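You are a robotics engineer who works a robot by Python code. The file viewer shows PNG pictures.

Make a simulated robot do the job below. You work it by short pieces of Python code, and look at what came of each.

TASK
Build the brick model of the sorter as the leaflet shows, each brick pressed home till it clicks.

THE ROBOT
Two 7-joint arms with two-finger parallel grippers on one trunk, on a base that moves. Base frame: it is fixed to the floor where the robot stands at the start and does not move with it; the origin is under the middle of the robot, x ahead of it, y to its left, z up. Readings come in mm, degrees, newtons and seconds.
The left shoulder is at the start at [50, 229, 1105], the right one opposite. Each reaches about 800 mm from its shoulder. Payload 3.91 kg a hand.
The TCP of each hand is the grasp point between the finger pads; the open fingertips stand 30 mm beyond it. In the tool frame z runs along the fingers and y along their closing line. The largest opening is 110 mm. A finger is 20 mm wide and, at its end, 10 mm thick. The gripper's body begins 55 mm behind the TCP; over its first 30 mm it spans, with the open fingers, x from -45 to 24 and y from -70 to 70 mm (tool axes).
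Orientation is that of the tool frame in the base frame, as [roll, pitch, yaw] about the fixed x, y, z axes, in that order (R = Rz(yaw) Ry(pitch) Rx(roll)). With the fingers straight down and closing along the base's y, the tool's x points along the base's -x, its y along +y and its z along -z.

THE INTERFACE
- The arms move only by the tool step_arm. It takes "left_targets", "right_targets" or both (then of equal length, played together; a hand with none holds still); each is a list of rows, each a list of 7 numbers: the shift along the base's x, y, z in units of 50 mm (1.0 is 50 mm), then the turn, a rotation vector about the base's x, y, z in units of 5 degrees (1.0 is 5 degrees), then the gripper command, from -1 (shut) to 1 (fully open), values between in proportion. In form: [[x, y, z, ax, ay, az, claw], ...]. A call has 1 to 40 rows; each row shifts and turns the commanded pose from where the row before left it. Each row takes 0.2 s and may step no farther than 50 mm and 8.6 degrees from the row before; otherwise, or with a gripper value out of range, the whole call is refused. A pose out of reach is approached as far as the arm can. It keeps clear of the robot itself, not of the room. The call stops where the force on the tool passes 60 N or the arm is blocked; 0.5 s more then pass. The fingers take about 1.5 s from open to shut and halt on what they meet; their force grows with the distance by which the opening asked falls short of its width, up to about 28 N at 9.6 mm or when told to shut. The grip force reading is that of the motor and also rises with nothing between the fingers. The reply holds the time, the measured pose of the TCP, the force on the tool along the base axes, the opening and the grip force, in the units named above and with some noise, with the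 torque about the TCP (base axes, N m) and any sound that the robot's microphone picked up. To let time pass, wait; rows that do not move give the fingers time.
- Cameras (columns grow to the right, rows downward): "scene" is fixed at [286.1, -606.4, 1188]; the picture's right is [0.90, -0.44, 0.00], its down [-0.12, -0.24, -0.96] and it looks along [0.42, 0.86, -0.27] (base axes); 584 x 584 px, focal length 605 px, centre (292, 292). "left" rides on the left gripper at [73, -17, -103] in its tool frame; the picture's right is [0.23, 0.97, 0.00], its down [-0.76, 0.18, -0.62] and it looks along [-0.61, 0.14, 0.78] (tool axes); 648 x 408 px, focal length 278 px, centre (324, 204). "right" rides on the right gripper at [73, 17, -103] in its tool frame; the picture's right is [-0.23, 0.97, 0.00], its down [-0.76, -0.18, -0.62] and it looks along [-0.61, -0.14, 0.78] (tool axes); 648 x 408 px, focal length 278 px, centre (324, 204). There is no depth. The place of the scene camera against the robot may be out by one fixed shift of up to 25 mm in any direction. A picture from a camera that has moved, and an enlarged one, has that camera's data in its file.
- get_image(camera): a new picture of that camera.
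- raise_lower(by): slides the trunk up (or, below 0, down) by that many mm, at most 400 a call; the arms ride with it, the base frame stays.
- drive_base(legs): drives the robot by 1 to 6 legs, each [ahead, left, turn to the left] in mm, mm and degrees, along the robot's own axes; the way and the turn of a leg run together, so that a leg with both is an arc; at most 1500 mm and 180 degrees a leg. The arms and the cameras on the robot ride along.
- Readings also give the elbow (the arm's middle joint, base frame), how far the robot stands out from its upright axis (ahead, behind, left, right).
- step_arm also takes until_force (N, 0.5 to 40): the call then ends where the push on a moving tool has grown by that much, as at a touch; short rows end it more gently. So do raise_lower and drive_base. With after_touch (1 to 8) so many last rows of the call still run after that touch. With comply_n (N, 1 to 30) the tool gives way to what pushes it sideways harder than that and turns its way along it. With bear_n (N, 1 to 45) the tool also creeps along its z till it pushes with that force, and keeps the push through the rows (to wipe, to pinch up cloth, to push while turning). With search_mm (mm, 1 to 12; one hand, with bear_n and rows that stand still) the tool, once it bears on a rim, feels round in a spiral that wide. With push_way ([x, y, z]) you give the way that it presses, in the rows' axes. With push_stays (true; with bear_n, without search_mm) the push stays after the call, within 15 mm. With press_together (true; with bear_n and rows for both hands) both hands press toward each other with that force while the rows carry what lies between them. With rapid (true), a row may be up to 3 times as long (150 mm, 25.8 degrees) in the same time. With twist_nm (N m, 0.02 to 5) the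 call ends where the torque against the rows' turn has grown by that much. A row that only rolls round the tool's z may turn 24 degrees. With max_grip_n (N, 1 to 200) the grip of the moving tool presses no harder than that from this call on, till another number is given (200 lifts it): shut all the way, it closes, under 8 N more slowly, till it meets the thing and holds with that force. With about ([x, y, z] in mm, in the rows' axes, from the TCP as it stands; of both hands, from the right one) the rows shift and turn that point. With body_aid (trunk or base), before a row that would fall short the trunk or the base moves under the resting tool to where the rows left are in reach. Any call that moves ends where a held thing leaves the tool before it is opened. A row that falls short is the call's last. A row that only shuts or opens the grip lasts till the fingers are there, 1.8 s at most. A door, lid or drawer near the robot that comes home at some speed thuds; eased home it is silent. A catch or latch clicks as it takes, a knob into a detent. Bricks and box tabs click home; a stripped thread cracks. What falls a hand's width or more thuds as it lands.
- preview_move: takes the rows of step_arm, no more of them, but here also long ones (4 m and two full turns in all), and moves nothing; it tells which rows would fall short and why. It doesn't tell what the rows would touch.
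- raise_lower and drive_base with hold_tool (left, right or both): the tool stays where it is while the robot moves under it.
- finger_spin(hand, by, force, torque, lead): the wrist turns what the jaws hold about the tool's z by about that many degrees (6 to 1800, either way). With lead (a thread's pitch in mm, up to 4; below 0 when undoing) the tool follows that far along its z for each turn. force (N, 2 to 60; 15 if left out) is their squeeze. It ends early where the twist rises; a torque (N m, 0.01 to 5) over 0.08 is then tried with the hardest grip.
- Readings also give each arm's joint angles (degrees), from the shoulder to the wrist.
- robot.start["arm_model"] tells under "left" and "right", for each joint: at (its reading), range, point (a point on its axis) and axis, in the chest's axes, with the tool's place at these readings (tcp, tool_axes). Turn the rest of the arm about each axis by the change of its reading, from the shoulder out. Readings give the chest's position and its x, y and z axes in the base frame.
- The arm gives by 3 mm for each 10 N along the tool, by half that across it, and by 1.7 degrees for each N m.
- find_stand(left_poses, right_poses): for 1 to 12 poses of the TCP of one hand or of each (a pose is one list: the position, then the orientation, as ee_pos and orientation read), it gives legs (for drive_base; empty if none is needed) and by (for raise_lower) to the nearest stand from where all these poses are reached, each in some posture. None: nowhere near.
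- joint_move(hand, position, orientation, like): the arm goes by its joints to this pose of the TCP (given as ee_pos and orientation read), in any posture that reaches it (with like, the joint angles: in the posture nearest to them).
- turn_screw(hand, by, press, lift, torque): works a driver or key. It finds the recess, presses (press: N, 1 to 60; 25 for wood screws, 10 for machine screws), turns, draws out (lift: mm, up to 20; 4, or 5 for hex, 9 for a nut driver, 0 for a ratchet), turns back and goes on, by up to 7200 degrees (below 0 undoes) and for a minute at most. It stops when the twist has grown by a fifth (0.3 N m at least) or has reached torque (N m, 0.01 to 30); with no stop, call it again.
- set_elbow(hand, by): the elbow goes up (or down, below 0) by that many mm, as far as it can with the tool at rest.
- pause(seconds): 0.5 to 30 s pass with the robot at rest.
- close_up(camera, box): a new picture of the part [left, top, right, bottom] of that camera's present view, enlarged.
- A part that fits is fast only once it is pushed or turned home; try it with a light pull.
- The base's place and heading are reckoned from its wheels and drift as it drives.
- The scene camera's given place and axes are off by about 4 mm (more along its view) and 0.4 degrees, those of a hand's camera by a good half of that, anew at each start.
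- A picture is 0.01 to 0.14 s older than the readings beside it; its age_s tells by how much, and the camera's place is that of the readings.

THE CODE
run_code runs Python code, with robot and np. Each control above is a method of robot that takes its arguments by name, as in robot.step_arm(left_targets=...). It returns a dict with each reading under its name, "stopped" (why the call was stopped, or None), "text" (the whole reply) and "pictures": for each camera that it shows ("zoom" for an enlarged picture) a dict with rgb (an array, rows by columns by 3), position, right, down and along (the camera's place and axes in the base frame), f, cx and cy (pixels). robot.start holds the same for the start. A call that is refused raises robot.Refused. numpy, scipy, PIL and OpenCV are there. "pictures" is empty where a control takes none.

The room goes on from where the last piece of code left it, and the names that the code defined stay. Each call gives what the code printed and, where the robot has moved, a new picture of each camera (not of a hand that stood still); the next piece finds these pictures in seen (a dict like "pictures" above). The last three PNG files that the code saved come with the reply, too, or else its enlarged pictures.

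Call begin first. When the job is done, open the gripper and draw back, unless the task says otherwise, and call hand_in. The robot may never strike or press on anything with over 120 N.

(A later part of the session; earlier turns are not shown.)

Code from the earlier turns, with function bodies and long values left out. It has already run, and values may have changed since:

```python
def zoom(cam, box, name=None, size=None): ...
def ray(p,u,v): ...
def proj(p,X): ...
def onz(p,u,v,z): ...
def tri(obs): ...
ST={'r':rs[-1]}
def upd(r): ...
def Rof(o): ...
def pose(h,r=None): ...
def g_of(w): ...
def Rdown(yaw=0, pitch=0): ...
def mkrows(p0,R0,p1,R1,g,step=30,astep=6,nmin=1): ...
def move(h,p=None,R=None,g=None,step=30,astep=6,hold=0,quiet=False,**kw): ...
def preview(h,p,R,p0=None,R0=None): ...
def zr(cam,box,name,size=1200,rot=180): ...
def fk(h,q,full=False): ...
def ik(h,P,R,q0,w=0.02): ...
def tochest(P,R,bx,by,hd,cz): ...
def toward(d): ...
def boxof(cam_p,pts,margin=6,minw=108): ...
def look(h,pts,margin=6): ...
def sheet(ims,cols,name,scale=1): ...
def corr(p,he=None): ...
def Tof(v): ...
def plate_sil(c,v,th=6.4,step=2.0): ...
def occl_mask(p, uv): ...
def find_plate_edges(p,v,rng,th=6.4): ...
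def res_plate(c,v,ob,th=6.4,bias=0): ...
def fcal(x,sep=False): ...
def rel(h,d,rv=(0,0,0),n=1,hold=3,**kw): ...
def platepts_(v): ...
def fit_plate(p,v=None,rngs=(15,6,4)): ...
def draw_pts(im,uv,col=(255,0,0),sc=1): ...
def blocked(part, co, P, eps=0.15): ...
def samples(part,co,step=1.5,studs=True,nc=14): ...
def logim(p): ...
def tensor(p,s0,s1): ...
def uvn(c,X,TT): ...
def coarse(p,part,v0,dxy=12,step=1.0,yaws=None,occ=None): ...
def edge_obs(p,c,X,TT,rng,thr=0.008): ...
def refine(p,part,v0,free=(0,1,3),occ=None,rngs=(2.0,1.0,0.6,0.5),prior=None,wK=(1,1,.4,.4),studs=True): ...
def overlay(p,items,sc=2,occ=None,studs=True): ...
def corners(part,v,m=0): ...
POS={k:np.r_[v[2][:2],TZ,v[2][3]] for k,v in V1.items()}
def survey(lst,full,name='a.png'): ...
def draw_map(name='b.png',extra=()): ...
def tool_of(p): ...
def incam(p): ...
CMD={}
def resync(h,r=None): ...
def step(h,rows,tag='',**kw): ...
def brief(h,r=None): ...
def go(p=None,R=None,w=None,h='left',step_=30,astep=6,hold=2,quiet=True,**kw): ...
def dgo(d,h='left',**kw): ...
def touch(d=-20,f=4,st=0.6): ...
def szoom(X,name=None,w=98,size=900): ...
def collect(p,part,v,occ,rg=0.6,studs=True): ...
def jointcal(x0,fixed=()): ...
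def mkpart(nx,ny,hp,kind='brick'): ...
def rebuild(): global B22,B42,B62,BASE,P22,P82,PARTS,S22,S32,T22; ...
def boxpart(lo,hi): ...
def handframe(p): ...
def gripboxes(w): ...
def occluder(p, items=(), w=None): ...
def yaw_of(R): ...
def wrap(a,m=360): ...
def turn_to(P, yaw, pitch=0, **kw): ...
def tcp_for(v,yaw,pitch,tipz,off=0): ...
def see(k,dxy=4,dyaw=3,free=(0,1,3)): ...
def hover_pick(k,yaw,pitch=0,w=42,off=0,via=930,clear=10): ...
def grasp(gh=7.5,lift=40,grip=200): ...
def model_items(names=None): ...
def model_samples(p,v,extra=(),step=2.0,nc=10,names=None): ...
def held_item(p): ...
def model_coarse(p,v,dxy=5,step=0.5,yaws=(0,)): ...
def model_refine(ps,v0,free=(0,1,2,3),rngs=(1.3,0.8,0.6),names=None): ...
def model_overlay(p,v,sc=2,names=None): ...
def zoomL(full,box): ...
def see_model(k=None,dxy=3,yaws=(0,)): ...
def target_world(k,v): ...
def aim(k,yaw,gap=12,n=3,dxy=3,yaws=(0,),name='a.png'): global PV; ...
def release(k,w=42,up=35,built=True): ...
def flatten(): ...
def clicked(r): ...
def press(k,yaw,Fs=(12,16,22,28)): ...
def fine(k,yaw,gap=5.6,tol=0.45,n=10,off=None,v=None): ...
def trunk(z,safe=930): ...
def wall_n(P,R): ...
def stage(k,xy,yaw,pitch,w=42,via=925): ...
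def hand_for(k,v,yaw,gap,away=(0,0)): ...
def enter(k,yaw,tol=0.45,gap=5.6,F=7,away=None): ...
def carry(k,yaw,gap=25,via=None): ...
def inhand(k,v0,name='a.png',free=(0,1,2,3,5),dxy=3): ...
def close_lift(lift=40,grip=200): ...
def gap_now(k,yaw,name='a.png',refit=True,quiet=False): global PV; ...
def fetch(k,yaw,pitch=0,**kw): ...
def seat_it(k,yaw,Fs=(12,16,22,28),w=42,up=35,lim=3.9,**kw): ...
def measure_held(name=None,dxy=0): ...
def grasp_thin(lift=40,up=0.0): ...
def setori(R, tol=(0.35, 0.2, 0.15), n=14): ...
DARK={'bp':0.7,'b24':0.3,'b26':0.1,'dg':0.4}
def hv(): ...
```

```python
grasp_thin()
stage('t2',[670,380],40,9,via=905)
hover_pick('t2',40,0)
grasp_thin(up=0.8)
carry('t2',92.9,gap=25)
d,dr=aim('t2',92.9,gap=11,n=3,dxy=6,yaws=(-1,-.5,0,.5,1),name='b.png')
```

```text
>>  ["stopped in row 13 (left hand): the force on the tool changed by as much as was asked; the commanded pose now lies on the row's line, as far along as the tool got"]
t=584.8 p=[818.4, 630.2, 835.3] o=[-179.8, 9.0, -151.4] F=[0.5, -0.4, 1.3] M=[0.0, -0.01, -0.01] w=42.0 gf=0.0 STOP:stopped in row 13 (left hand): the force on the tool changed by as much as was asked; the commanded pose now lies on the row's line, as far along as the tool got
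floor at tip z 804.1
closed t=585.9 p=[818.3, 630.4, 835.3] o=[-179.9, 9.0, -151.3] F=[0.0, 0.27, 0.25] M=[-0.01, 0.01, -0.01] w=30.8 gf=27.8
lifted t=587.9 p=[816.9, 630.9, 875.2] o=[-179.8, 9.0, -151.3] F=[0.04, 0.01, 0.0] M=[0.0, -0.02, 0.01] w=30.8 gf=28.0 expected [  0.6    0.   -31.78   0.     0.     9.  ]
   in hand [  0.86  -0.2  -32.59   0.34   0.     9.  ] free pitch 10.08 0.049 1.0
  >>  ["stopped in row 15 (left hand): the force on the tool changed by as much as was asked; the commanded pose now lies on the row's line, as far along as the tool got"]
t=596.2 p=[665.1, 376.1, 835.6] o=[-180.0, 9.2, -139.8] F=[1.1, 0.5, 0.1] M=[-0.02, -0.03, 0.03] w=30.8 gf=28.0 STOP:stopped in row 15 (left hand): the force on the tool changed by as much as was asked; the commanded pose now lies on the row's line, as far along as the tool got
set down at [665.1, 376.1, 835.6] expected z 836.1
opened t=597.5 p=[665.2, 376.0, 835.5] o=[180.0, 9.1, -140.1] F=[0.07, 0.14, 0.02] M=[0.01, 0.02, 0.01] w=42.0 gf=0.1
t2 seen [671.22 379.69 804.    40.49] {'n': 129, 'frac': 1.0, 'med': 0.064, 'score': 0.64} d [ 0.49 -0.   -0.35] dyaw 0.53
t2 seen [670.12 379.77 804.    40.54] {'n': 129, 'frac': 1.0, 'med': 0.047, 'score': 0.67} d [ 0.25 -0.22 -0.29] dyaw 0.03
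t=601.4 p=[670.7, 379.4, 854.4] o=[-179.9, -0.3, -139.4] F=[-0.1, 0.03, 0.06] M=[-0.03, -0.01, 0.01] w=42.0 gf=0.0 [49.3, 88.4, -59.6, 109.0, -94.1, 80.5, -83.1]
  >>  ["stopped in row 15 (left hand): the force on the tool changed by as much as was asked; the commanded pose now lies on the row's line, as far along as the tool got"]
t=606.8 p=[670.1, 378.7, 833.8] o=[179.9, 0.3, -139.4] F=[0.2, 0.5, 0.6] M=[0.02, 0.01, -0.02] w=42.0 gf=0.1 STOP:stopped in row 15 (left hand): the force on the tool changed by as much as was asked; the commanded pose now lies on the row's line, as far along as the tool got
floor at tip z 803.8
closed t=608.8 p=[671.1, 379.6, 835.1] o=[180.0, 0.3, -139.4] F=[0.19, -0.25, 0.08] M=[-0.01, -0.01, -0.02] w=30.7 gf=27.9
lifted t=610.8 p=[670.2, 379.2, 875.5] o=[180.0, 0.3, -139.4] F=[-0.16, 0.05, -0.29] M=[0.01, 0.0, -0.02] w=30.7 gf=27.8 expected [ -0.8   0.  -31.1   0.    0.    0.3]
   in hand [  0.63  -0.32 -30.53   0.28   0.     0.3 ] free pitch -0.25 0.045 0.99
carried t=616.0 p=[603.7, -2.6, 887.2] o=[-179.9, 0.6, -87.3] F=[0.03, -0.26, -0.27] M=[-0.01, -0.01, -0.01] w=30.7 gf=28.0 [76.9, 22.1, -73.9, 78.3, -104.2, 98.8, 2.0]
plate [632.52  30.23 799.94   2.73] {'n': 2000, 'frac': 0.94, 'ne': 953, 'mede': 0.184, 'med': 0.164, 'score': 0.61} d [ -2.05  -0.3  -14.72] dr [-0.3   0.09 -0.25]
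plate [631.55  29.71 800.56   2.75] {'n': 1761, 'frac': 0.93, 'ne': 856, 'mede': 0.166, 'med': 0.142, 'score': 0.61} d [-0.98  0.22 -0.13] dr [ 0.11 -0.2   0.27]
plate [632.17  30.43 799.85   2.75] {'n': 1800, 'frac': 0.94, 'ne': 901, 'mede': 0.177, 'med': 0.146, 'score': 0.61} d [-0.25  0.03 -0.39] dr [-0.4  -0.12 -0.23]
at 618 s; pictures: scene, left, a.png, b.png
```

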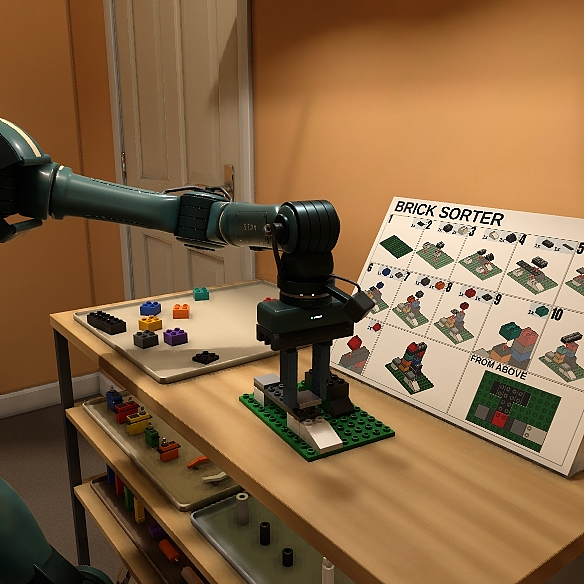

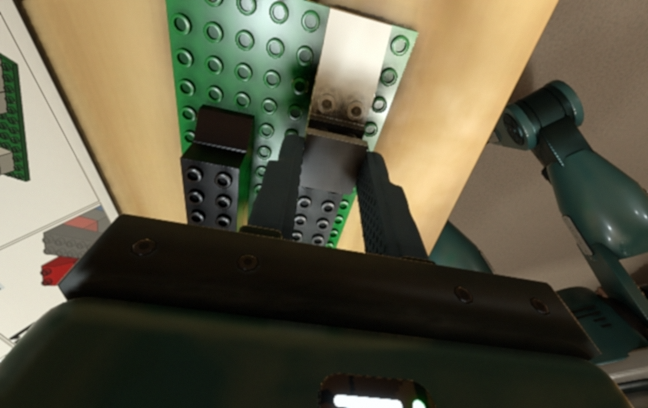

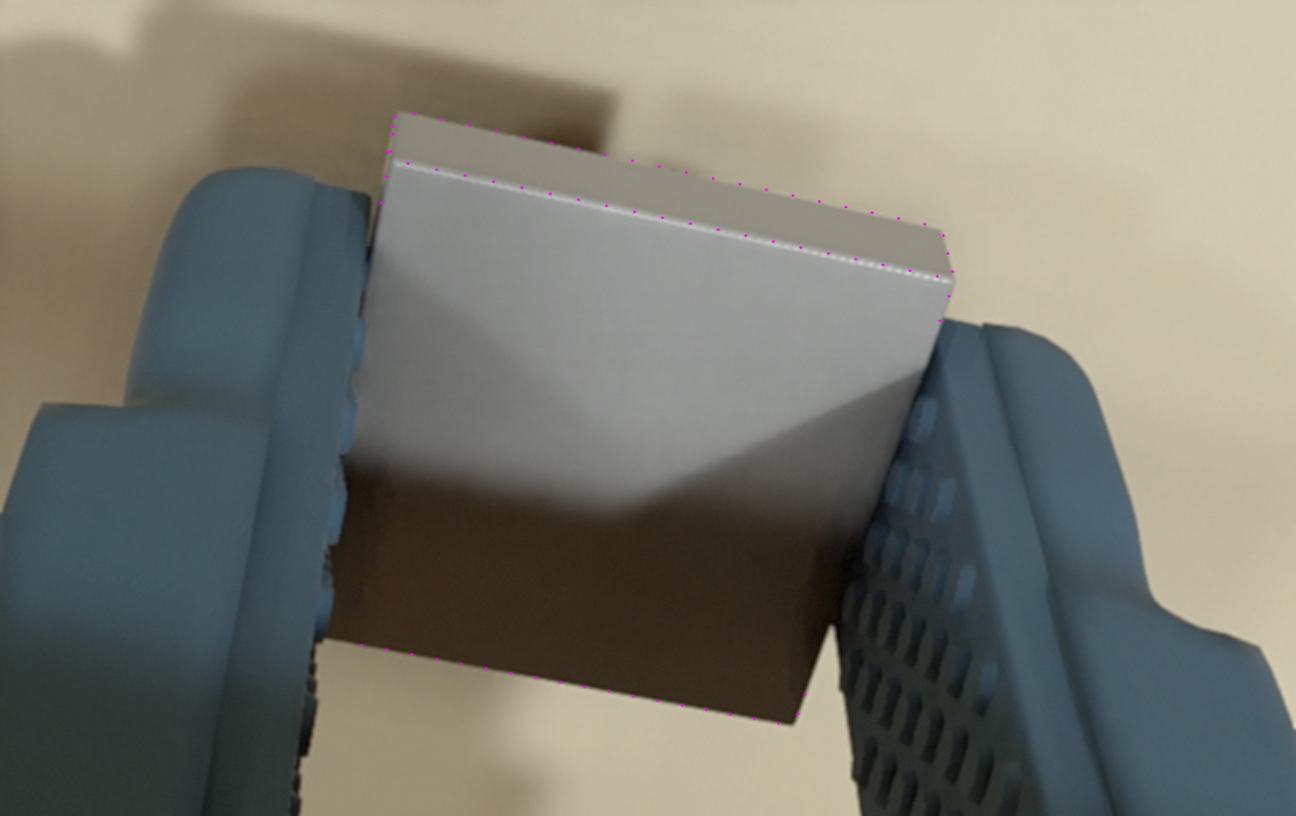

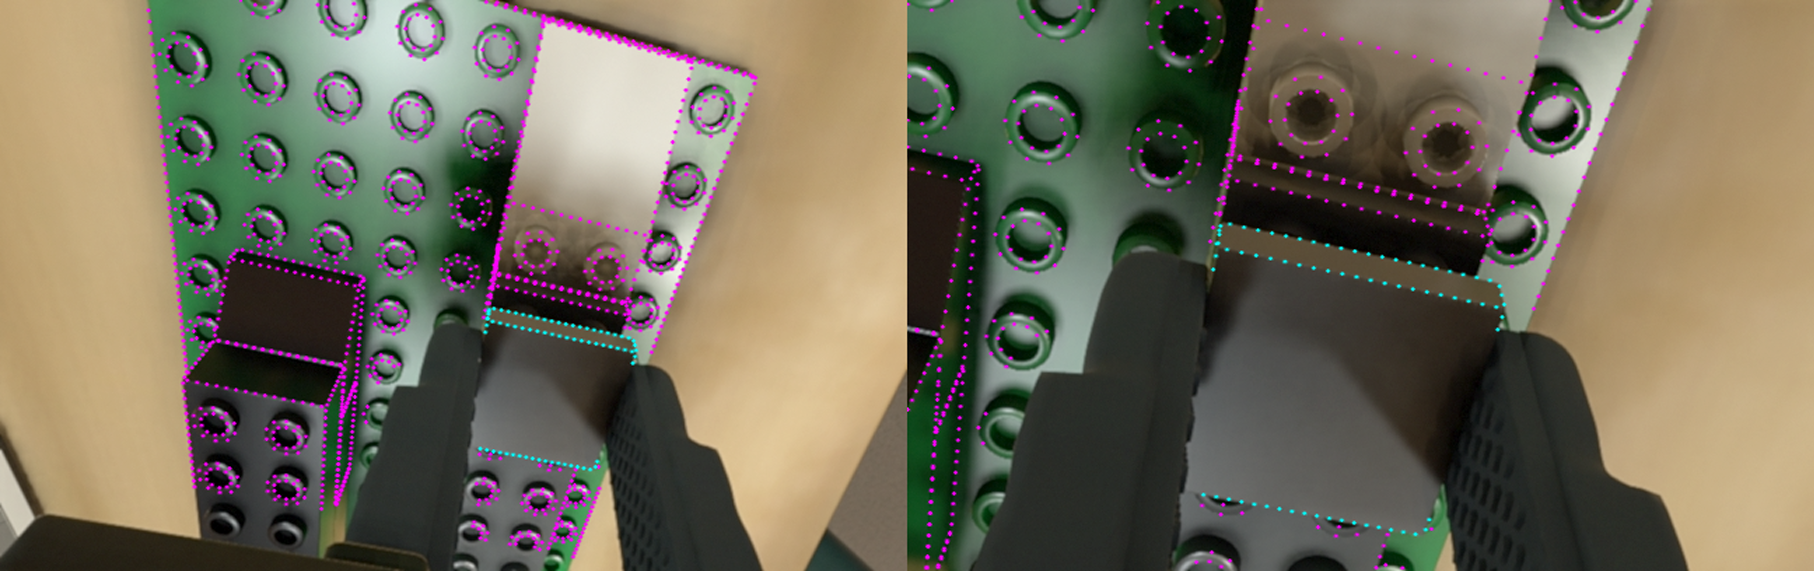

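```python
setori(ST['aimR'],(0.4,0.35,0.35))
seat_it('t2',92.9)
```

```text
ori 1 [ 0.   -0.3   0.27]
   in hand [  0.34  -0.45 -30.01   0.23   0.     0.3 ] free pitch -0.08 0.059 1.0
   off seat [ 0.4  -1.06  6.34] dr [-0.3  -0.14 -0.26] plate [631.14  29.53 798.96   2.81] 0.164 0.59
   off seat [ 0.95 -0.17  6.43] dr [-0.29 -0.07 -0.23] plate [630.85  30.09 800.31   2.69] 0.169 0.62
   off seat [-0.51  0.43  5.02] dr [-0.32 -0.03 -0.2 ] plate [631.72  29.88 801.19   2.69] 0.166 0.59
   off seat [-0.14 -0.91  4.95] dr [-0.28 -0.13 -0.24] plate [631.8   30.11 799.67   2.72] 0.161 0.61
   off seat [0.31 0.01 6.03] dr [-0.42 -0.1  -0.23] plate [631.59  29.53 800.43   2.69] 0.151 0.6
entered t=625.1 p=[601.1, -2.8, 864.5] o=[-179.9, -0.1, -87.7] F=[-0.37, 0.98, 5.75] M=[0.03, 0.05, 0.02] w=30.7 gf=28.7
   in hand [  0.29  -0.54 -29.88   0.28   0.     0.3 ] free pitch -0.22 0.058 1.0
   off seat [-0.06 -0.17  2.91] dr [-0.35 -0.14  0.02] plate [631.55  30.29 798.53   2.56] 0.149 0.56
  >>  ['heard: click']
press 12 t=626.9 p=[601.0, -3.0, 862.6] o=[-179.9, -0.1, -87.7] F=[-0.86, 2.15, 10.01] M=[0.14, 0.07, 0.08] w=30.7 gf=28.0
   in hand [  0.29  -0.61 -29.86   0.36   0.     0.3 ] free pitch -0.66 0.069 1.0
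   off seat [-0.09 -0.24  0.03] dr [-0.37 -0.17  0.04] plate [632.31  29.98 799.06   2.46] 0.164 0.59
eased t=628.7 p=[601.0, -3.0, 862.6] o=[-179.9, -0.1, -87.7] F=[-0.38, 0.65, 2.68] M=[0.02, 0.03, -0.01] w=30.7 gf=27.8
opened t=629.9 p=[601.9, -2.6, 860.9] o=[-179.9, -0.1, -87.7] F=[0.13, 0.16, 0.39] M=[0.03, 0.05, 0.0] w=41.9 gf=0.1
raised t=631.1 p=[601.5, -2.9, 882.9] o=[-179.9, -0.1, -87.7] F=[-0.5, 0.0, -0.8] M=[-0.03, 0.02, 0.02] w=41.9 gf=0.1
placed t2 [632.73  31.38 800.08   2.66] {'n': 2555, 'frac': 0.96, 'ne': 1325, 'mede': 0.193, 'med': 0.156, 'score': 0.62}
at 632 s; pictures: scene, left, a.png, b.png
```

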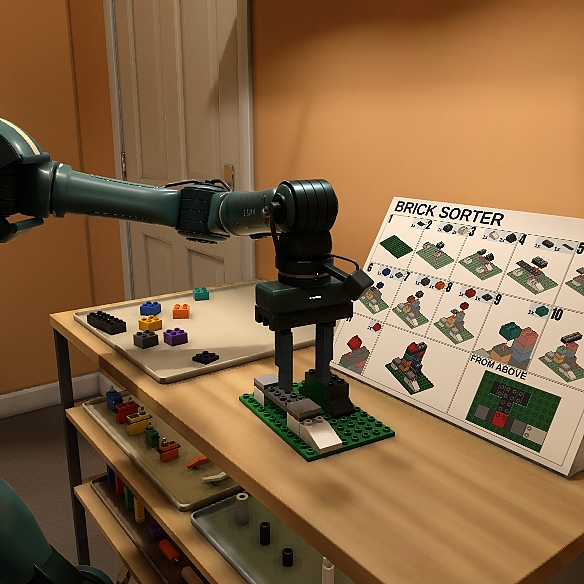

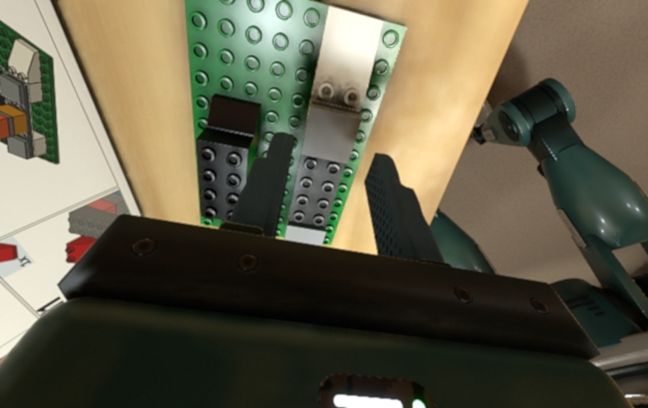

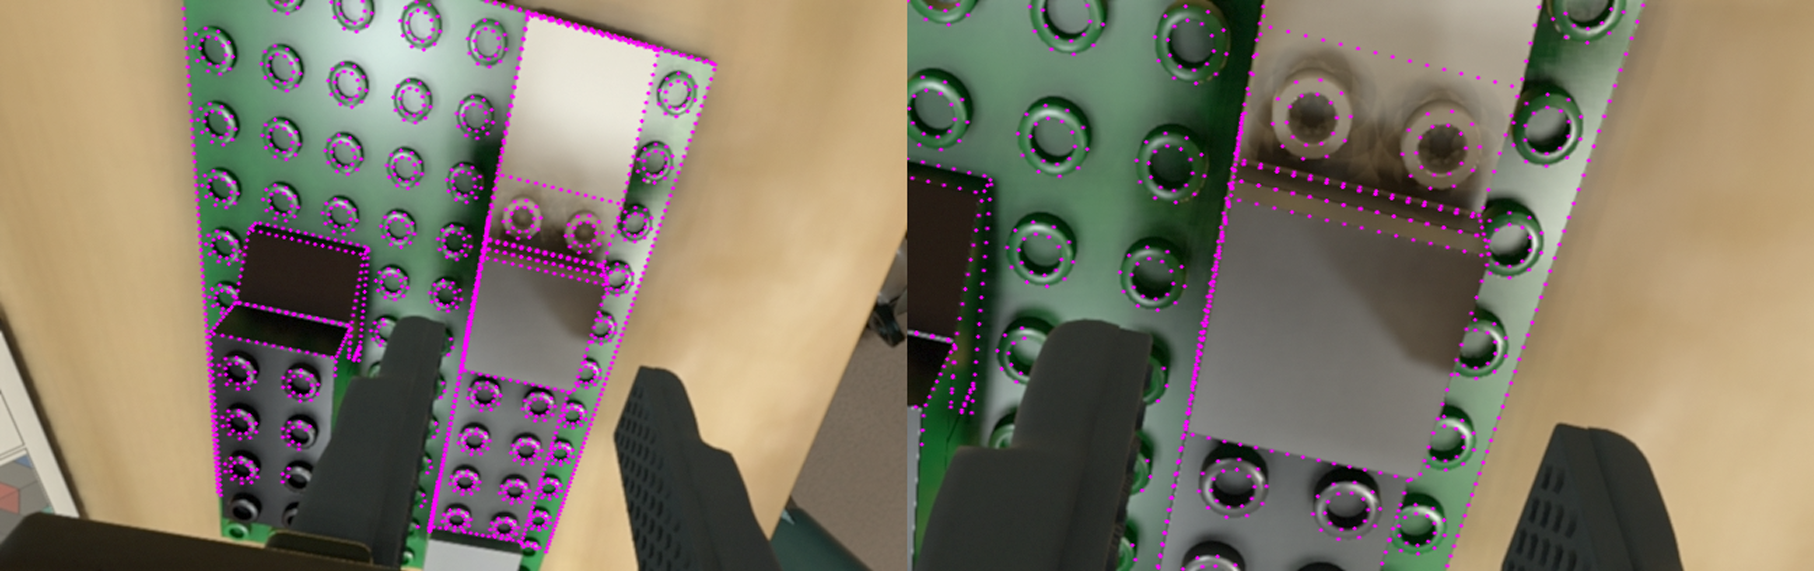

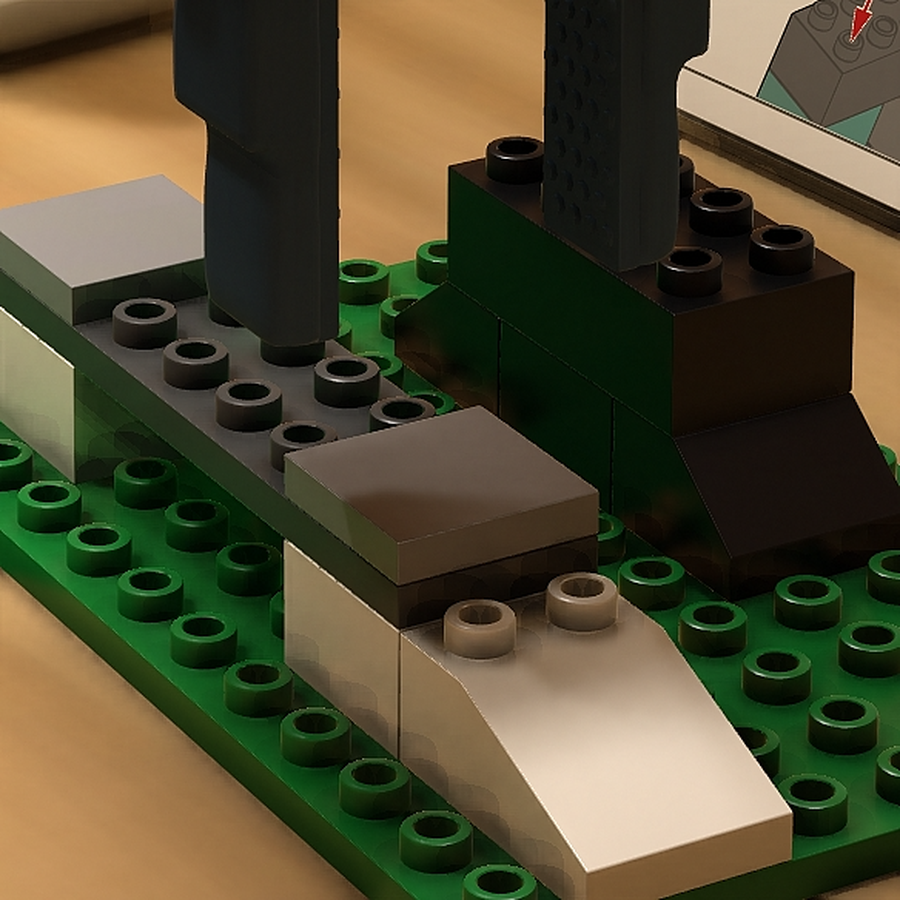

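```python
PV=np.array([632,30.3,800,2.6])
fetch('yel',20.9)
grasp(9)
carry('yel',2.6,gap=25)
d,dr=aim('yel',2.6,gap=11,n=3,dxy=6,yaws=(-1,-.5,0,.5,1),name='b.png')
```

```text
yel seen [526.69 482.72 804.    21.13] {'n': 267, 'frac': 1.0, 'med': 0.054, 'score': 0.75} d [ 0.93 -0.07  1.41] dyaw 0.04
yel seen [528.68 483.14 804.    21.16] {'n': 268, 'frac': 1.0, 'med': 0.066, 'score': 0.81} d [ 0.2  -0.61 -0.48] dyaw 0.01
t=640.2 p=[528.2, 483.0, 868.4] o=[-180.0, 0.3, -158.8] F=[0.07, 0.1, 0.14] M=[0.02, 0.02, -0.04] w=41.9 gf=0.1 [68.9, 124.2, -88.5, 136.4, -93.8, 70.2, -110.0]
closed t=643.6 p=[528.4, 483.7, 843.0] o=[179.9, 0.1, -158.9] F=[-0.12, 0.08, 0.07] M=[-0.01, 0.02, 0.03] w=30.5 gf=27.4
lifted t=645.7 p=[527.4, 483.6, 883.2] o=[179.9, 0.1, -158.9] F=[-0.55, 0.12, 0.16] M=[0.02, 0.0, -0.03] w=30.5 gf=27.7 expected [ -0.01   0.   -39.     0.     0.     0.1 ]
   in hand [  0.45  -0.29 -38.26   0.15   0.     0.1 ] free pitch -0.32 0.101 1.0
carried t=650.9 p=[597.7, 44.8, 894.5] o=[-179.8, -0.1, -177.6] F=[0.46, -0.26, -0.3] M=[-0.01, 0.0, 0.0] w=30.5 gf=28.2 [77.6, 32.1, -75.7, 90.9, -100.4, 97.5, -85.1]
plate [630.89  30.27 800.36   2.61] {'n': 2131, 'frac': 0.96, 'ne': 1180, 'mede': 0.088, 'med': 0.106, 'score': 0.66} d [ -0.41   0.5  -13.04] dr [ 0.21 -0.19  0.07]
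plate [631.11  29.9  799.92   2.62] {'n': 1973, 'frac': 0.96, 'ne': 1158, 'mede': 0.094, 'med': 0.108, 'score': 0.64} d [-0.41  0.31  0.96] dr [-0.2  -0.11 -0.12]
plate [631.57  29.85 800.33   2.64] {'n': 1971, 'frac': 0.96, 'ne': 1159, 'mede': 0.082, 'med': 0.103, 'score': 0.64} d [ 0.51 -0.07 -0.12] dr [-0.2  -0.11 -0.11]
at 653 s; pictures: scene, left, a.png, b.png
```

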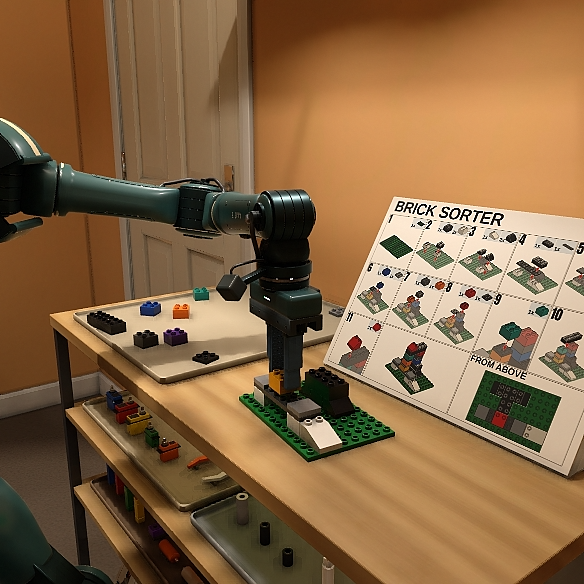

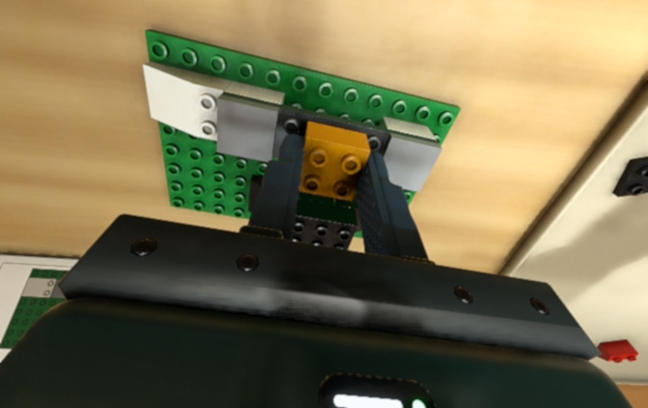

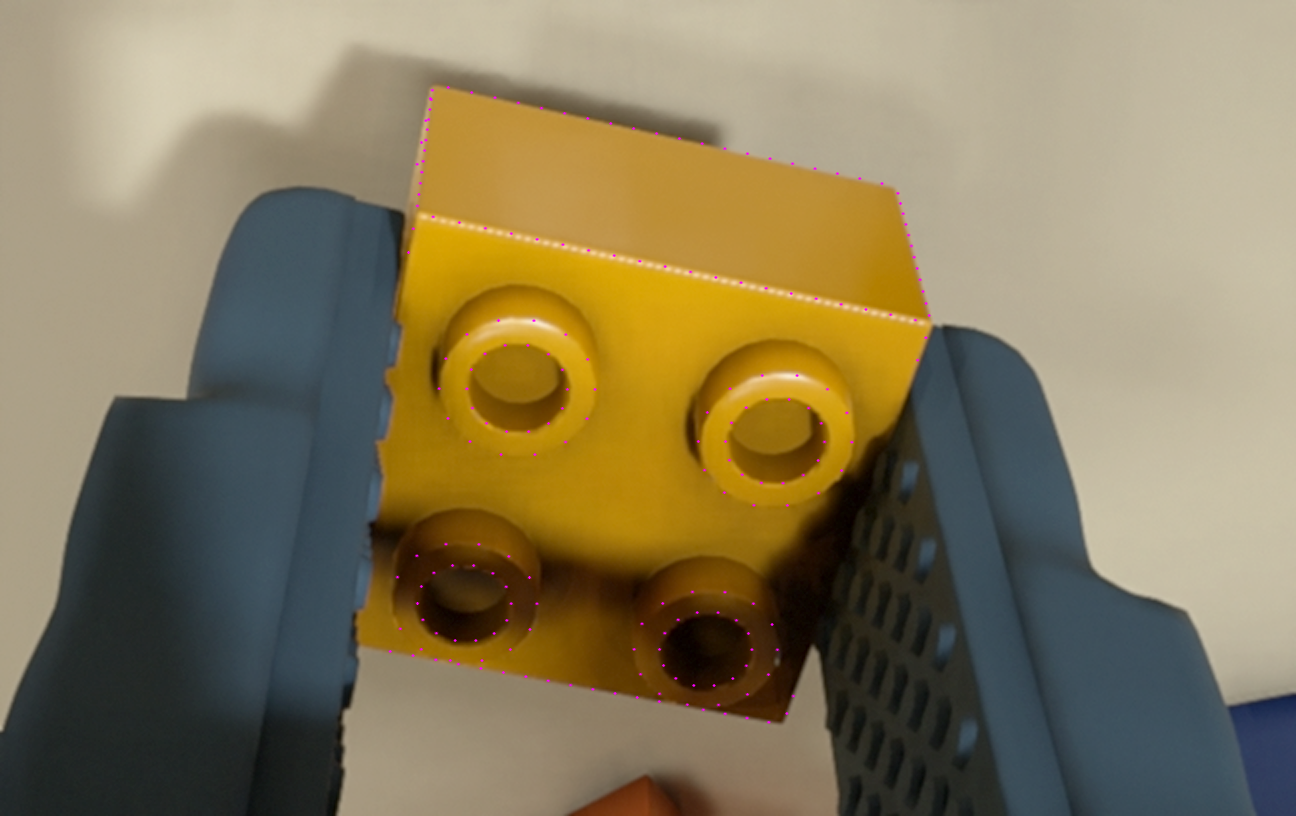

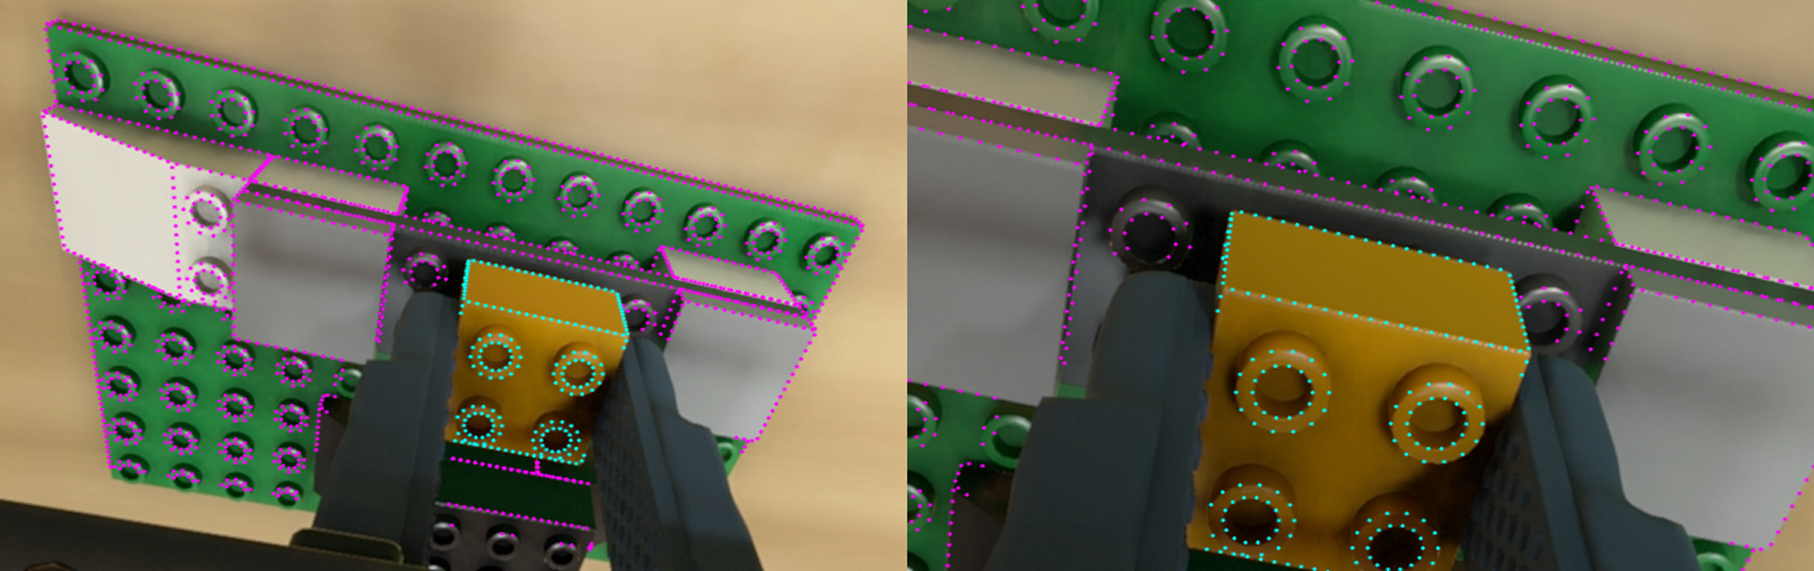

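```python
seat_it('yel',2.6,w=41)
```

```text
in hand [  0.17  -0.31 -37.65   0.14   0.     0.1 ] free pitch -0.32 0.075 1.0
   off seat [ 0.46 -0.2   7.87] dr [0.22 0.09 0.1 ] plate [631.3   29.25 800.29   2.58] 0.092 0.64
   off seat [ 0.48 -0.2   5.8 ] dr [0.24 0.17 0.11] plate [630.97  30.8  799.56   2.64] 0.08 0.64
   off seat [ 0.48 -0.19  5.88] dr [0.24 0.17 0.12] plate [630.97  30.79 799.59   2.63] 0.081 0.64
   off seat [-0.37  0.33  5.85] dr [0.25 0.21 0.13] plate [631.54  30.48 800.08   2.65] 0.079 0.64
entered t=658.4 p=[597.7, 45.5, 873.3] o=[179.9, 0.1, -177.4] F=[-0.11, 1.15, 5.64] M=[0.02, 0.04, -0.02] w=30.5 gf=27.6
   in hand [  0.19  -0.29 -37.68   0.15   0.     0.1 ] free pitch -0.34 0.071 1.0
   off seat [ 0.2  -0.01  2.4 ] dr [0.21 0.06 0.12] plate [631.02  31.04 800.59   2.56] 0.088 0.62
  >>  ['heard: click']
press 12 t=660.2 p=[599.1, 44.5, 870.5] o=[179.9, 0.1, -177.4] F=[-0.45, 1.96, 9.8] M=[0.1, 0.07, -0.02] w=30.5 gf=28.0
   in hand [  0.15  -0.31 -37.6    0.14   0.     0.1 ] free pitch -0.33 0.081 1.0
   off seat [ 0.2  -0.03 -0.53] dr [0.23 0.02 0.14] plate [629.93  31.27 799.99   2.64] 0.092 0.64
eased t=662.0 p=[599.1, 44.5, 870.5] o=[179.9, 0.1, -177.4] F=[-0.41, 0.87, 2.63] M=[0.01, -0.07, -0.01] w=30.5 gf=28.2
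opened t=663.2 p=[598.2, 45.4, 869.4] o=[179.9, 0.1, -177.4] F=[-0.17, -0.03, 0.54] M=[0.01, -0.02, 0.01] w=41.3 gf=0.1
raised t=664.4 p=[597.9, 44.6, 889.0] o=[179.9, 0.1, -177.4] F=[0.1, 0.5, 0.2] M=[0.01, 0.0, -0.01] w=41.3 gf=0.2
placed yel [631.05  30.06 800.99   2.52] {'n': 2881, 'frac': 0.97, 'ne': 1637, 'mede': 0.094, 'med': 0.11, 'score': 0.61}
at 665 s; pictures: scene, left, a.png, b.png
```

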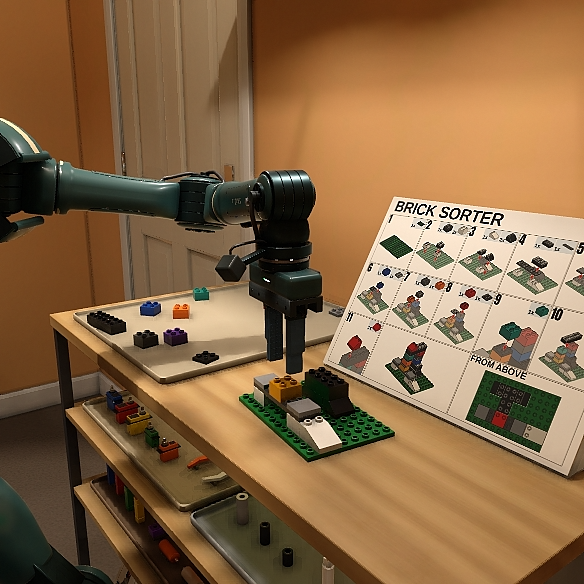

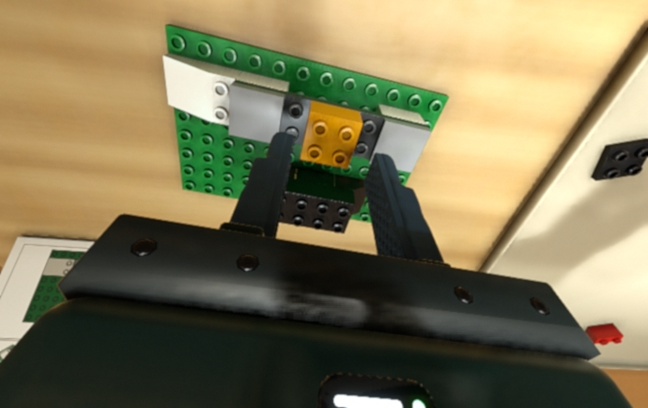

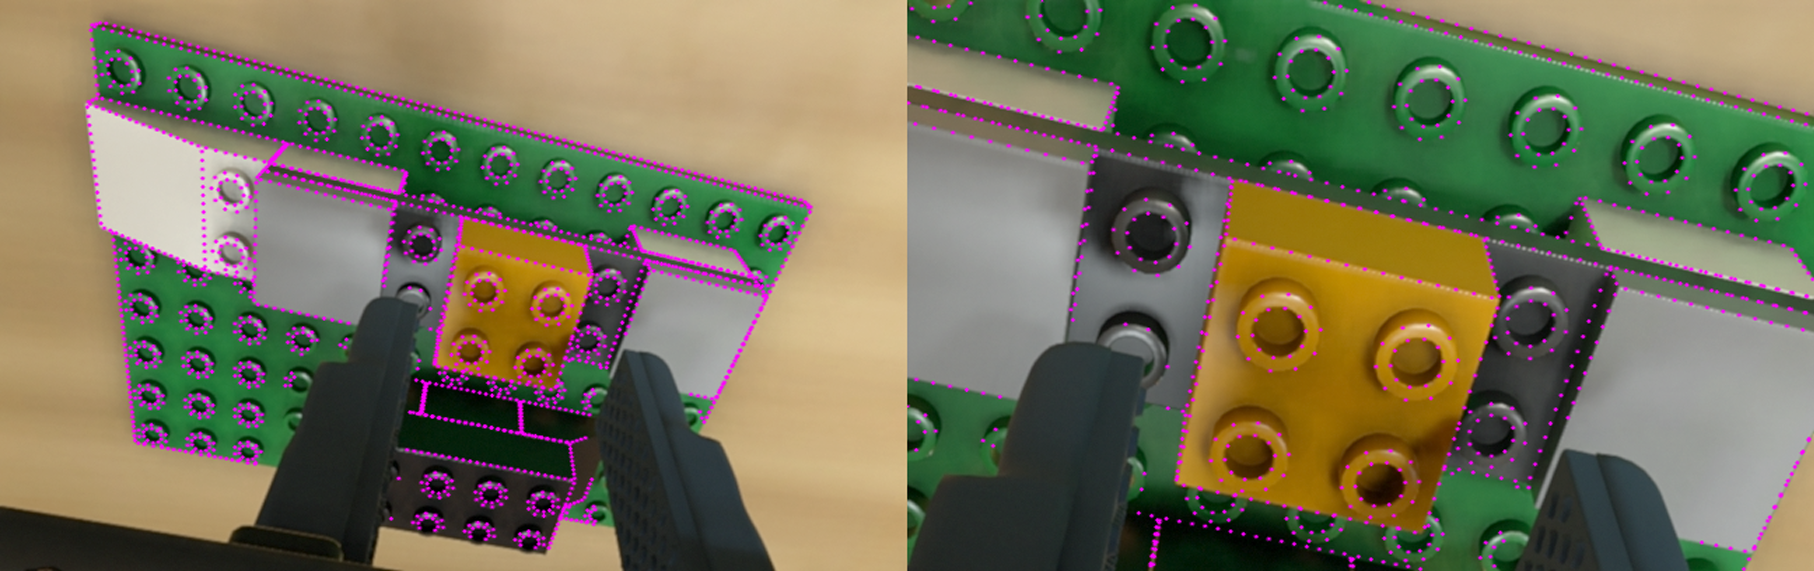

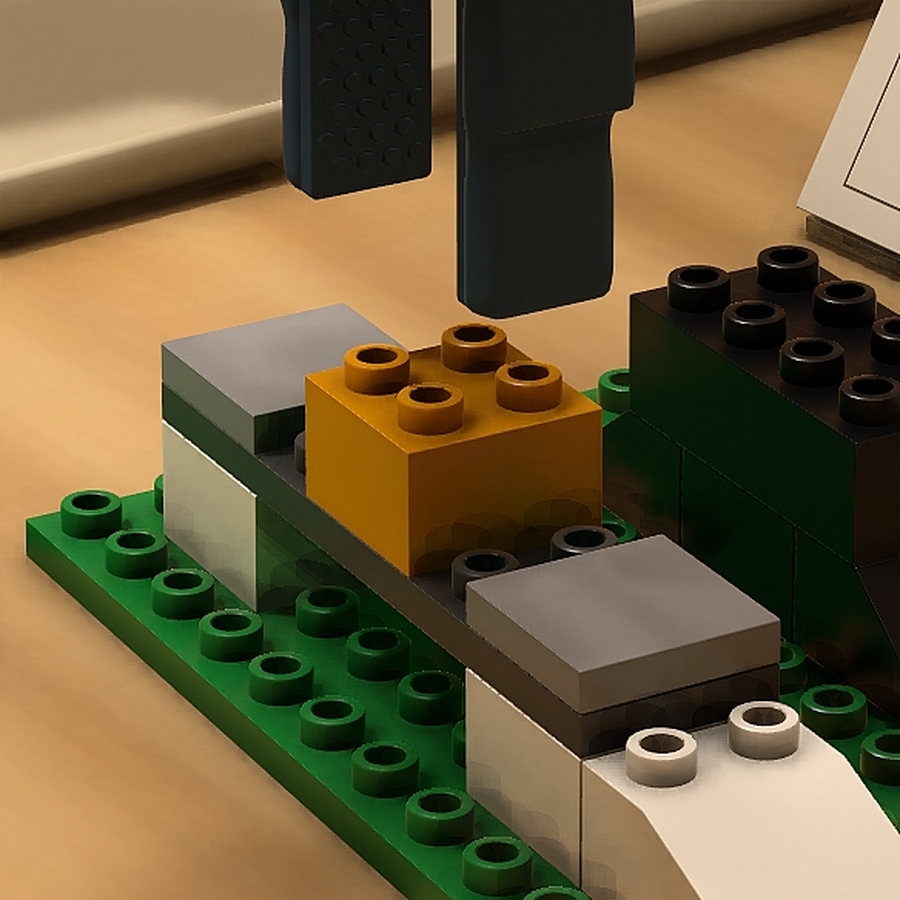

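```python
DARK.update(blue=0.5,org=0.4,red=0.5,teal=0.5,rs=0.5,gp=0.4,dg=0.6)
fetch('blue',48.7)
grasp(8.5)
carry('blue',2.6,gap=25)
d,dr=aim('blue',2.6,gap=11,n=3,dxy=6,yaws=(-1,-.5,0,.5,1),name='b.png')
```

```text
blue seen [554.72 583.12 804.    48.5 ] {'n': 268, 'frac': 1.0, 'med': 0.06, 'score': 0.77} d [-1.33 -4.99 -0.94] dyaw -0.07
blue seen [554.51 582.68 804.    48.66] {'n': 268, 'frac': 1.0, 'med': 0.094, 'score': 0.7} d [ 0.09 -0.24  1.21] dyaw 0.12
t=673.4 p=[554.8, 583.7, 867.7] o=[180.0, 0.2, -131.4] F=[-0.14, -0.06, 0.18] M=[-0.01, -0.04, 0.01] w=41.3 gf=0.1 [74.7, 130.3, -94.7, 120.6, -89.9, 70.9, -105.8]
closed t=676.8 p=[553.5, 583.2, 842.7] o=[-179.8, -0.4, -131.6] F=[0.17, -0.2, 0.3] M=[-0.01, 0.0, -0.02] w=30.8 gf=27.9
lifted t=678.9 p=[551.8, 583.0, 881.6] o=[-179.8, -0.4, -131.6] F=[-0.11, -0.19, 0.12] M=[0.02, -0.02, 0.02] w=30.8 gf=28.2 expected [  0.55   0.   -38.7    0.     0.    -0.4 ]
   in hand [  0.68  -0.26 -38.2   -0.01   0.    -0.4 ] free pitch -0.46 0.05 1.0
carried t=684.9 p=[661.6, 48.9, 907.0] o=[-179.9, -0.4, -177.3] F=[-0.28, 0.11, -0.17] M=[0.02, 0.01, -0.01] w=30.8 gf=28.2 [80.7, 31.6, -76.8, 77.8, -99.1, 96.4, -96.7]
plate [631.45  30.14 798.69   2.61] {'n': 2258, 'frac': 0.96, 'ne': 937, 'mede': 0.129, 'med': 0.127, 'score': 0.53} d [  0.36  -0.3  -13.49] dr [ 0.1   0.01 -0.09]
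plate [630.58  29.53 799.28   2.62] {'n': 2139, 'frac': 0.96, 'ne': 905, 'mede': 0.108, 'med': 0.121, 'score': 0.56} d [-0.24  0.05  0.66] dr [-0.    0.    0.53]
plate [629.85  30.79 799.52   2.67] {'n': 2153, 'frac': 0.96, 'ne': 904, 'mede': 0.111, 'med': 0.119, 'score': 0.57} d [ 0.65 -0.59 -0.58] dr [ 0.1   0.01 -0.13]
at 687 s; pictures: scene, left, a.png, b.png
```

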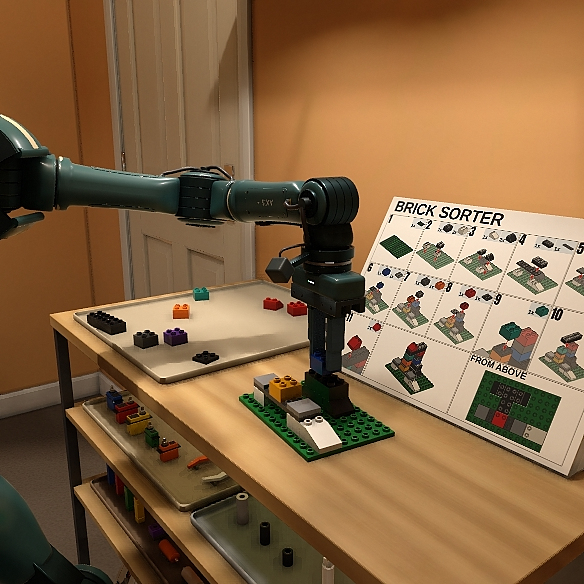

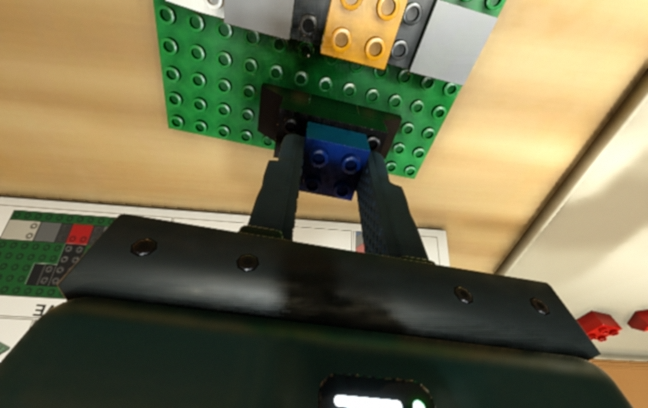

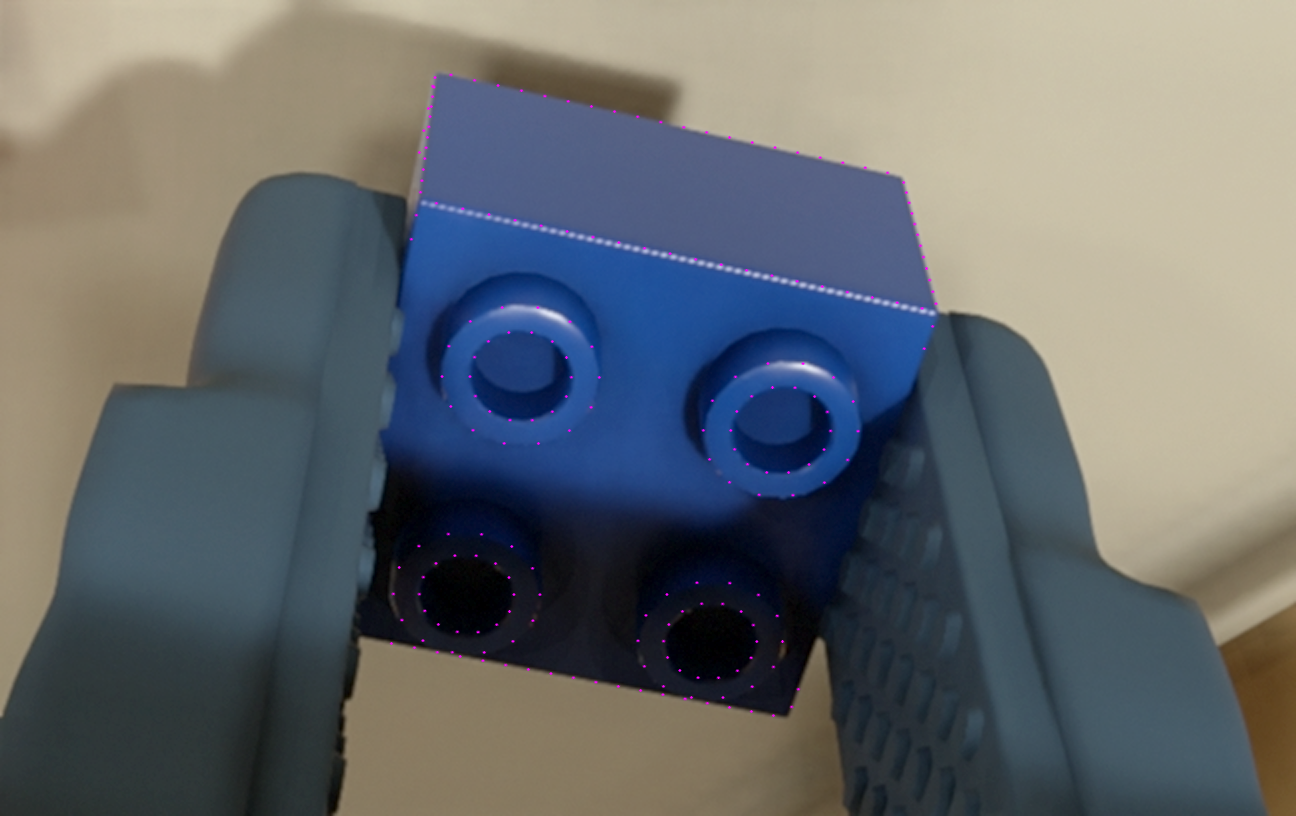

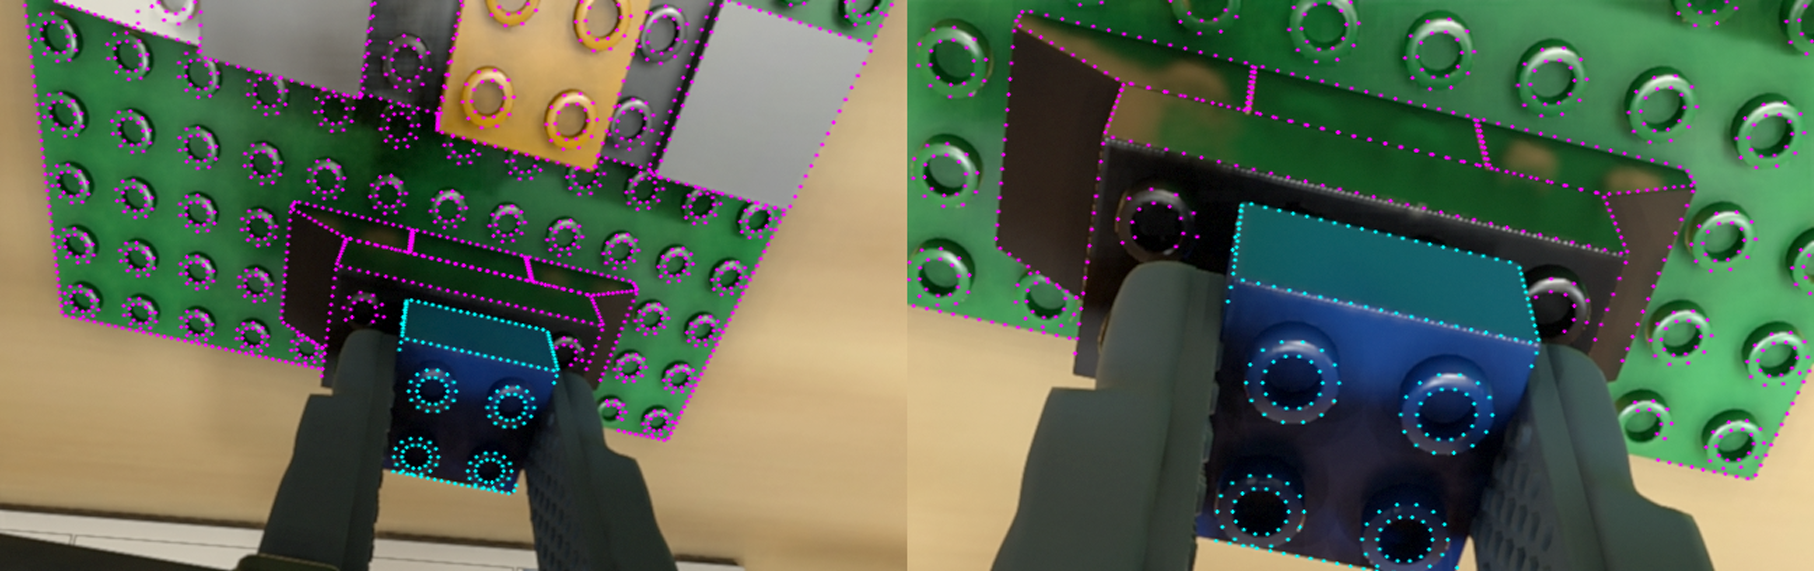

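```python
if seat_it('blue',2.6):
    go(np.r_[CMD['left'][0][:2],945],hold=0); turn_to([650,270,945],6); turn_to([800,400,930],6.3,15)
    POS['gp'][:2]=[899.5,404]
    for tz in (80,2): print(preview('left',tcp_for(POS['gp'],6.3,15,tz),Rdown(6.3,15)), wall_n(tcp_for(POS['gp'],6.3,15,tz),Rdown(6.3,15)))
```

```text
in hand [  0.32  -0.36 -37.46   0.11   0.    -0.4 ] free pitch -0.2 0.065 1.0
   off seat [-0.49  0.9   6.61] dr [ 0.07 -0.02  0.01] plate [630.29  31.11 799.26   2.6 ] 0.129 0.57
   off seat [0.33 0.34 5.62] dr [-0.03  0.05 -0.01] plate [630.18  29.87 799.74   2.61] 0.116 0.58
entered t=690.6 p=[661.0, 48.1, 885.0] o=[-179.9, -0.3, -177.3] F=[-0.23, 1.1, 5.63] M=[0.11, 0.05, -0.03] w=30.8 gf=28.3
   in hand [  0.32  -0.35 -37.44   0.11   0.    -0.4 ] free pitch -0.22 0.064 1.0
   off seat [ 0.2  -0.08  2.8 ] dr [-0.05 -0.02 -0.03] plate [630.17  30.09 799.34   2.72] 0.134 0.57
  >>  ['heard: click']
press 12 t=692.4 p=[662.2, 48.9, 882.1] o=[-179.9, -0.2, -177.3] F=[-0.77, 1.88, 9.41] M=[0.1, 0.06, -0.02] w=30.8 gf=28.3
   in hand [  0.46  -0.29 -37.71   0.17   0.    -0.4 ] free pitch -0.33 0.073 1.0
   off seat [ 0.18 -0.01 -0.2 ] dr [-0.15 -0.2  -0.05] plate [630.75  30.47 801.32   2.75] 0.138 0.53
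eased t=694.2 p=[662.3, 48.9, 882.1] o=[-179.9, -0.3, -177.3] F=[-0.28, 0.54, 3.24] M=[-0.03, -0.03, 0.0] w=30.8 gf=27.8
opened t=695.4 p=[662.5, 48.8, 882.2] o=[179.8, -0.7, -177.4] F=[-0.09, 0.09, 0.49] M=[0.05, -0.01, 0.0] w=42.5 gf=0.0
raised t=696.7 p=[664.5, 46.7, 901.8] o=[179.8, -0.7, -177.4] F=[-0.1, -0.8, 0.4] M=[-0.05, 0.0, -0.04] w=42.5 gf=0.1
placed blue [631.01  31.16 800.74   2.64] {'n': 2685, 'frac': 0.97, 'ne': 1182, 'mede': 0.132, 'med': 0.128, 'score': 0.6}
every row is in reach (np.float64(984.0), np.float64(881.4))
every row is in reach (np.float64(984.0), np.float64(803.4))
at 703 s; pictures: scene, left, a.png, b.png
```

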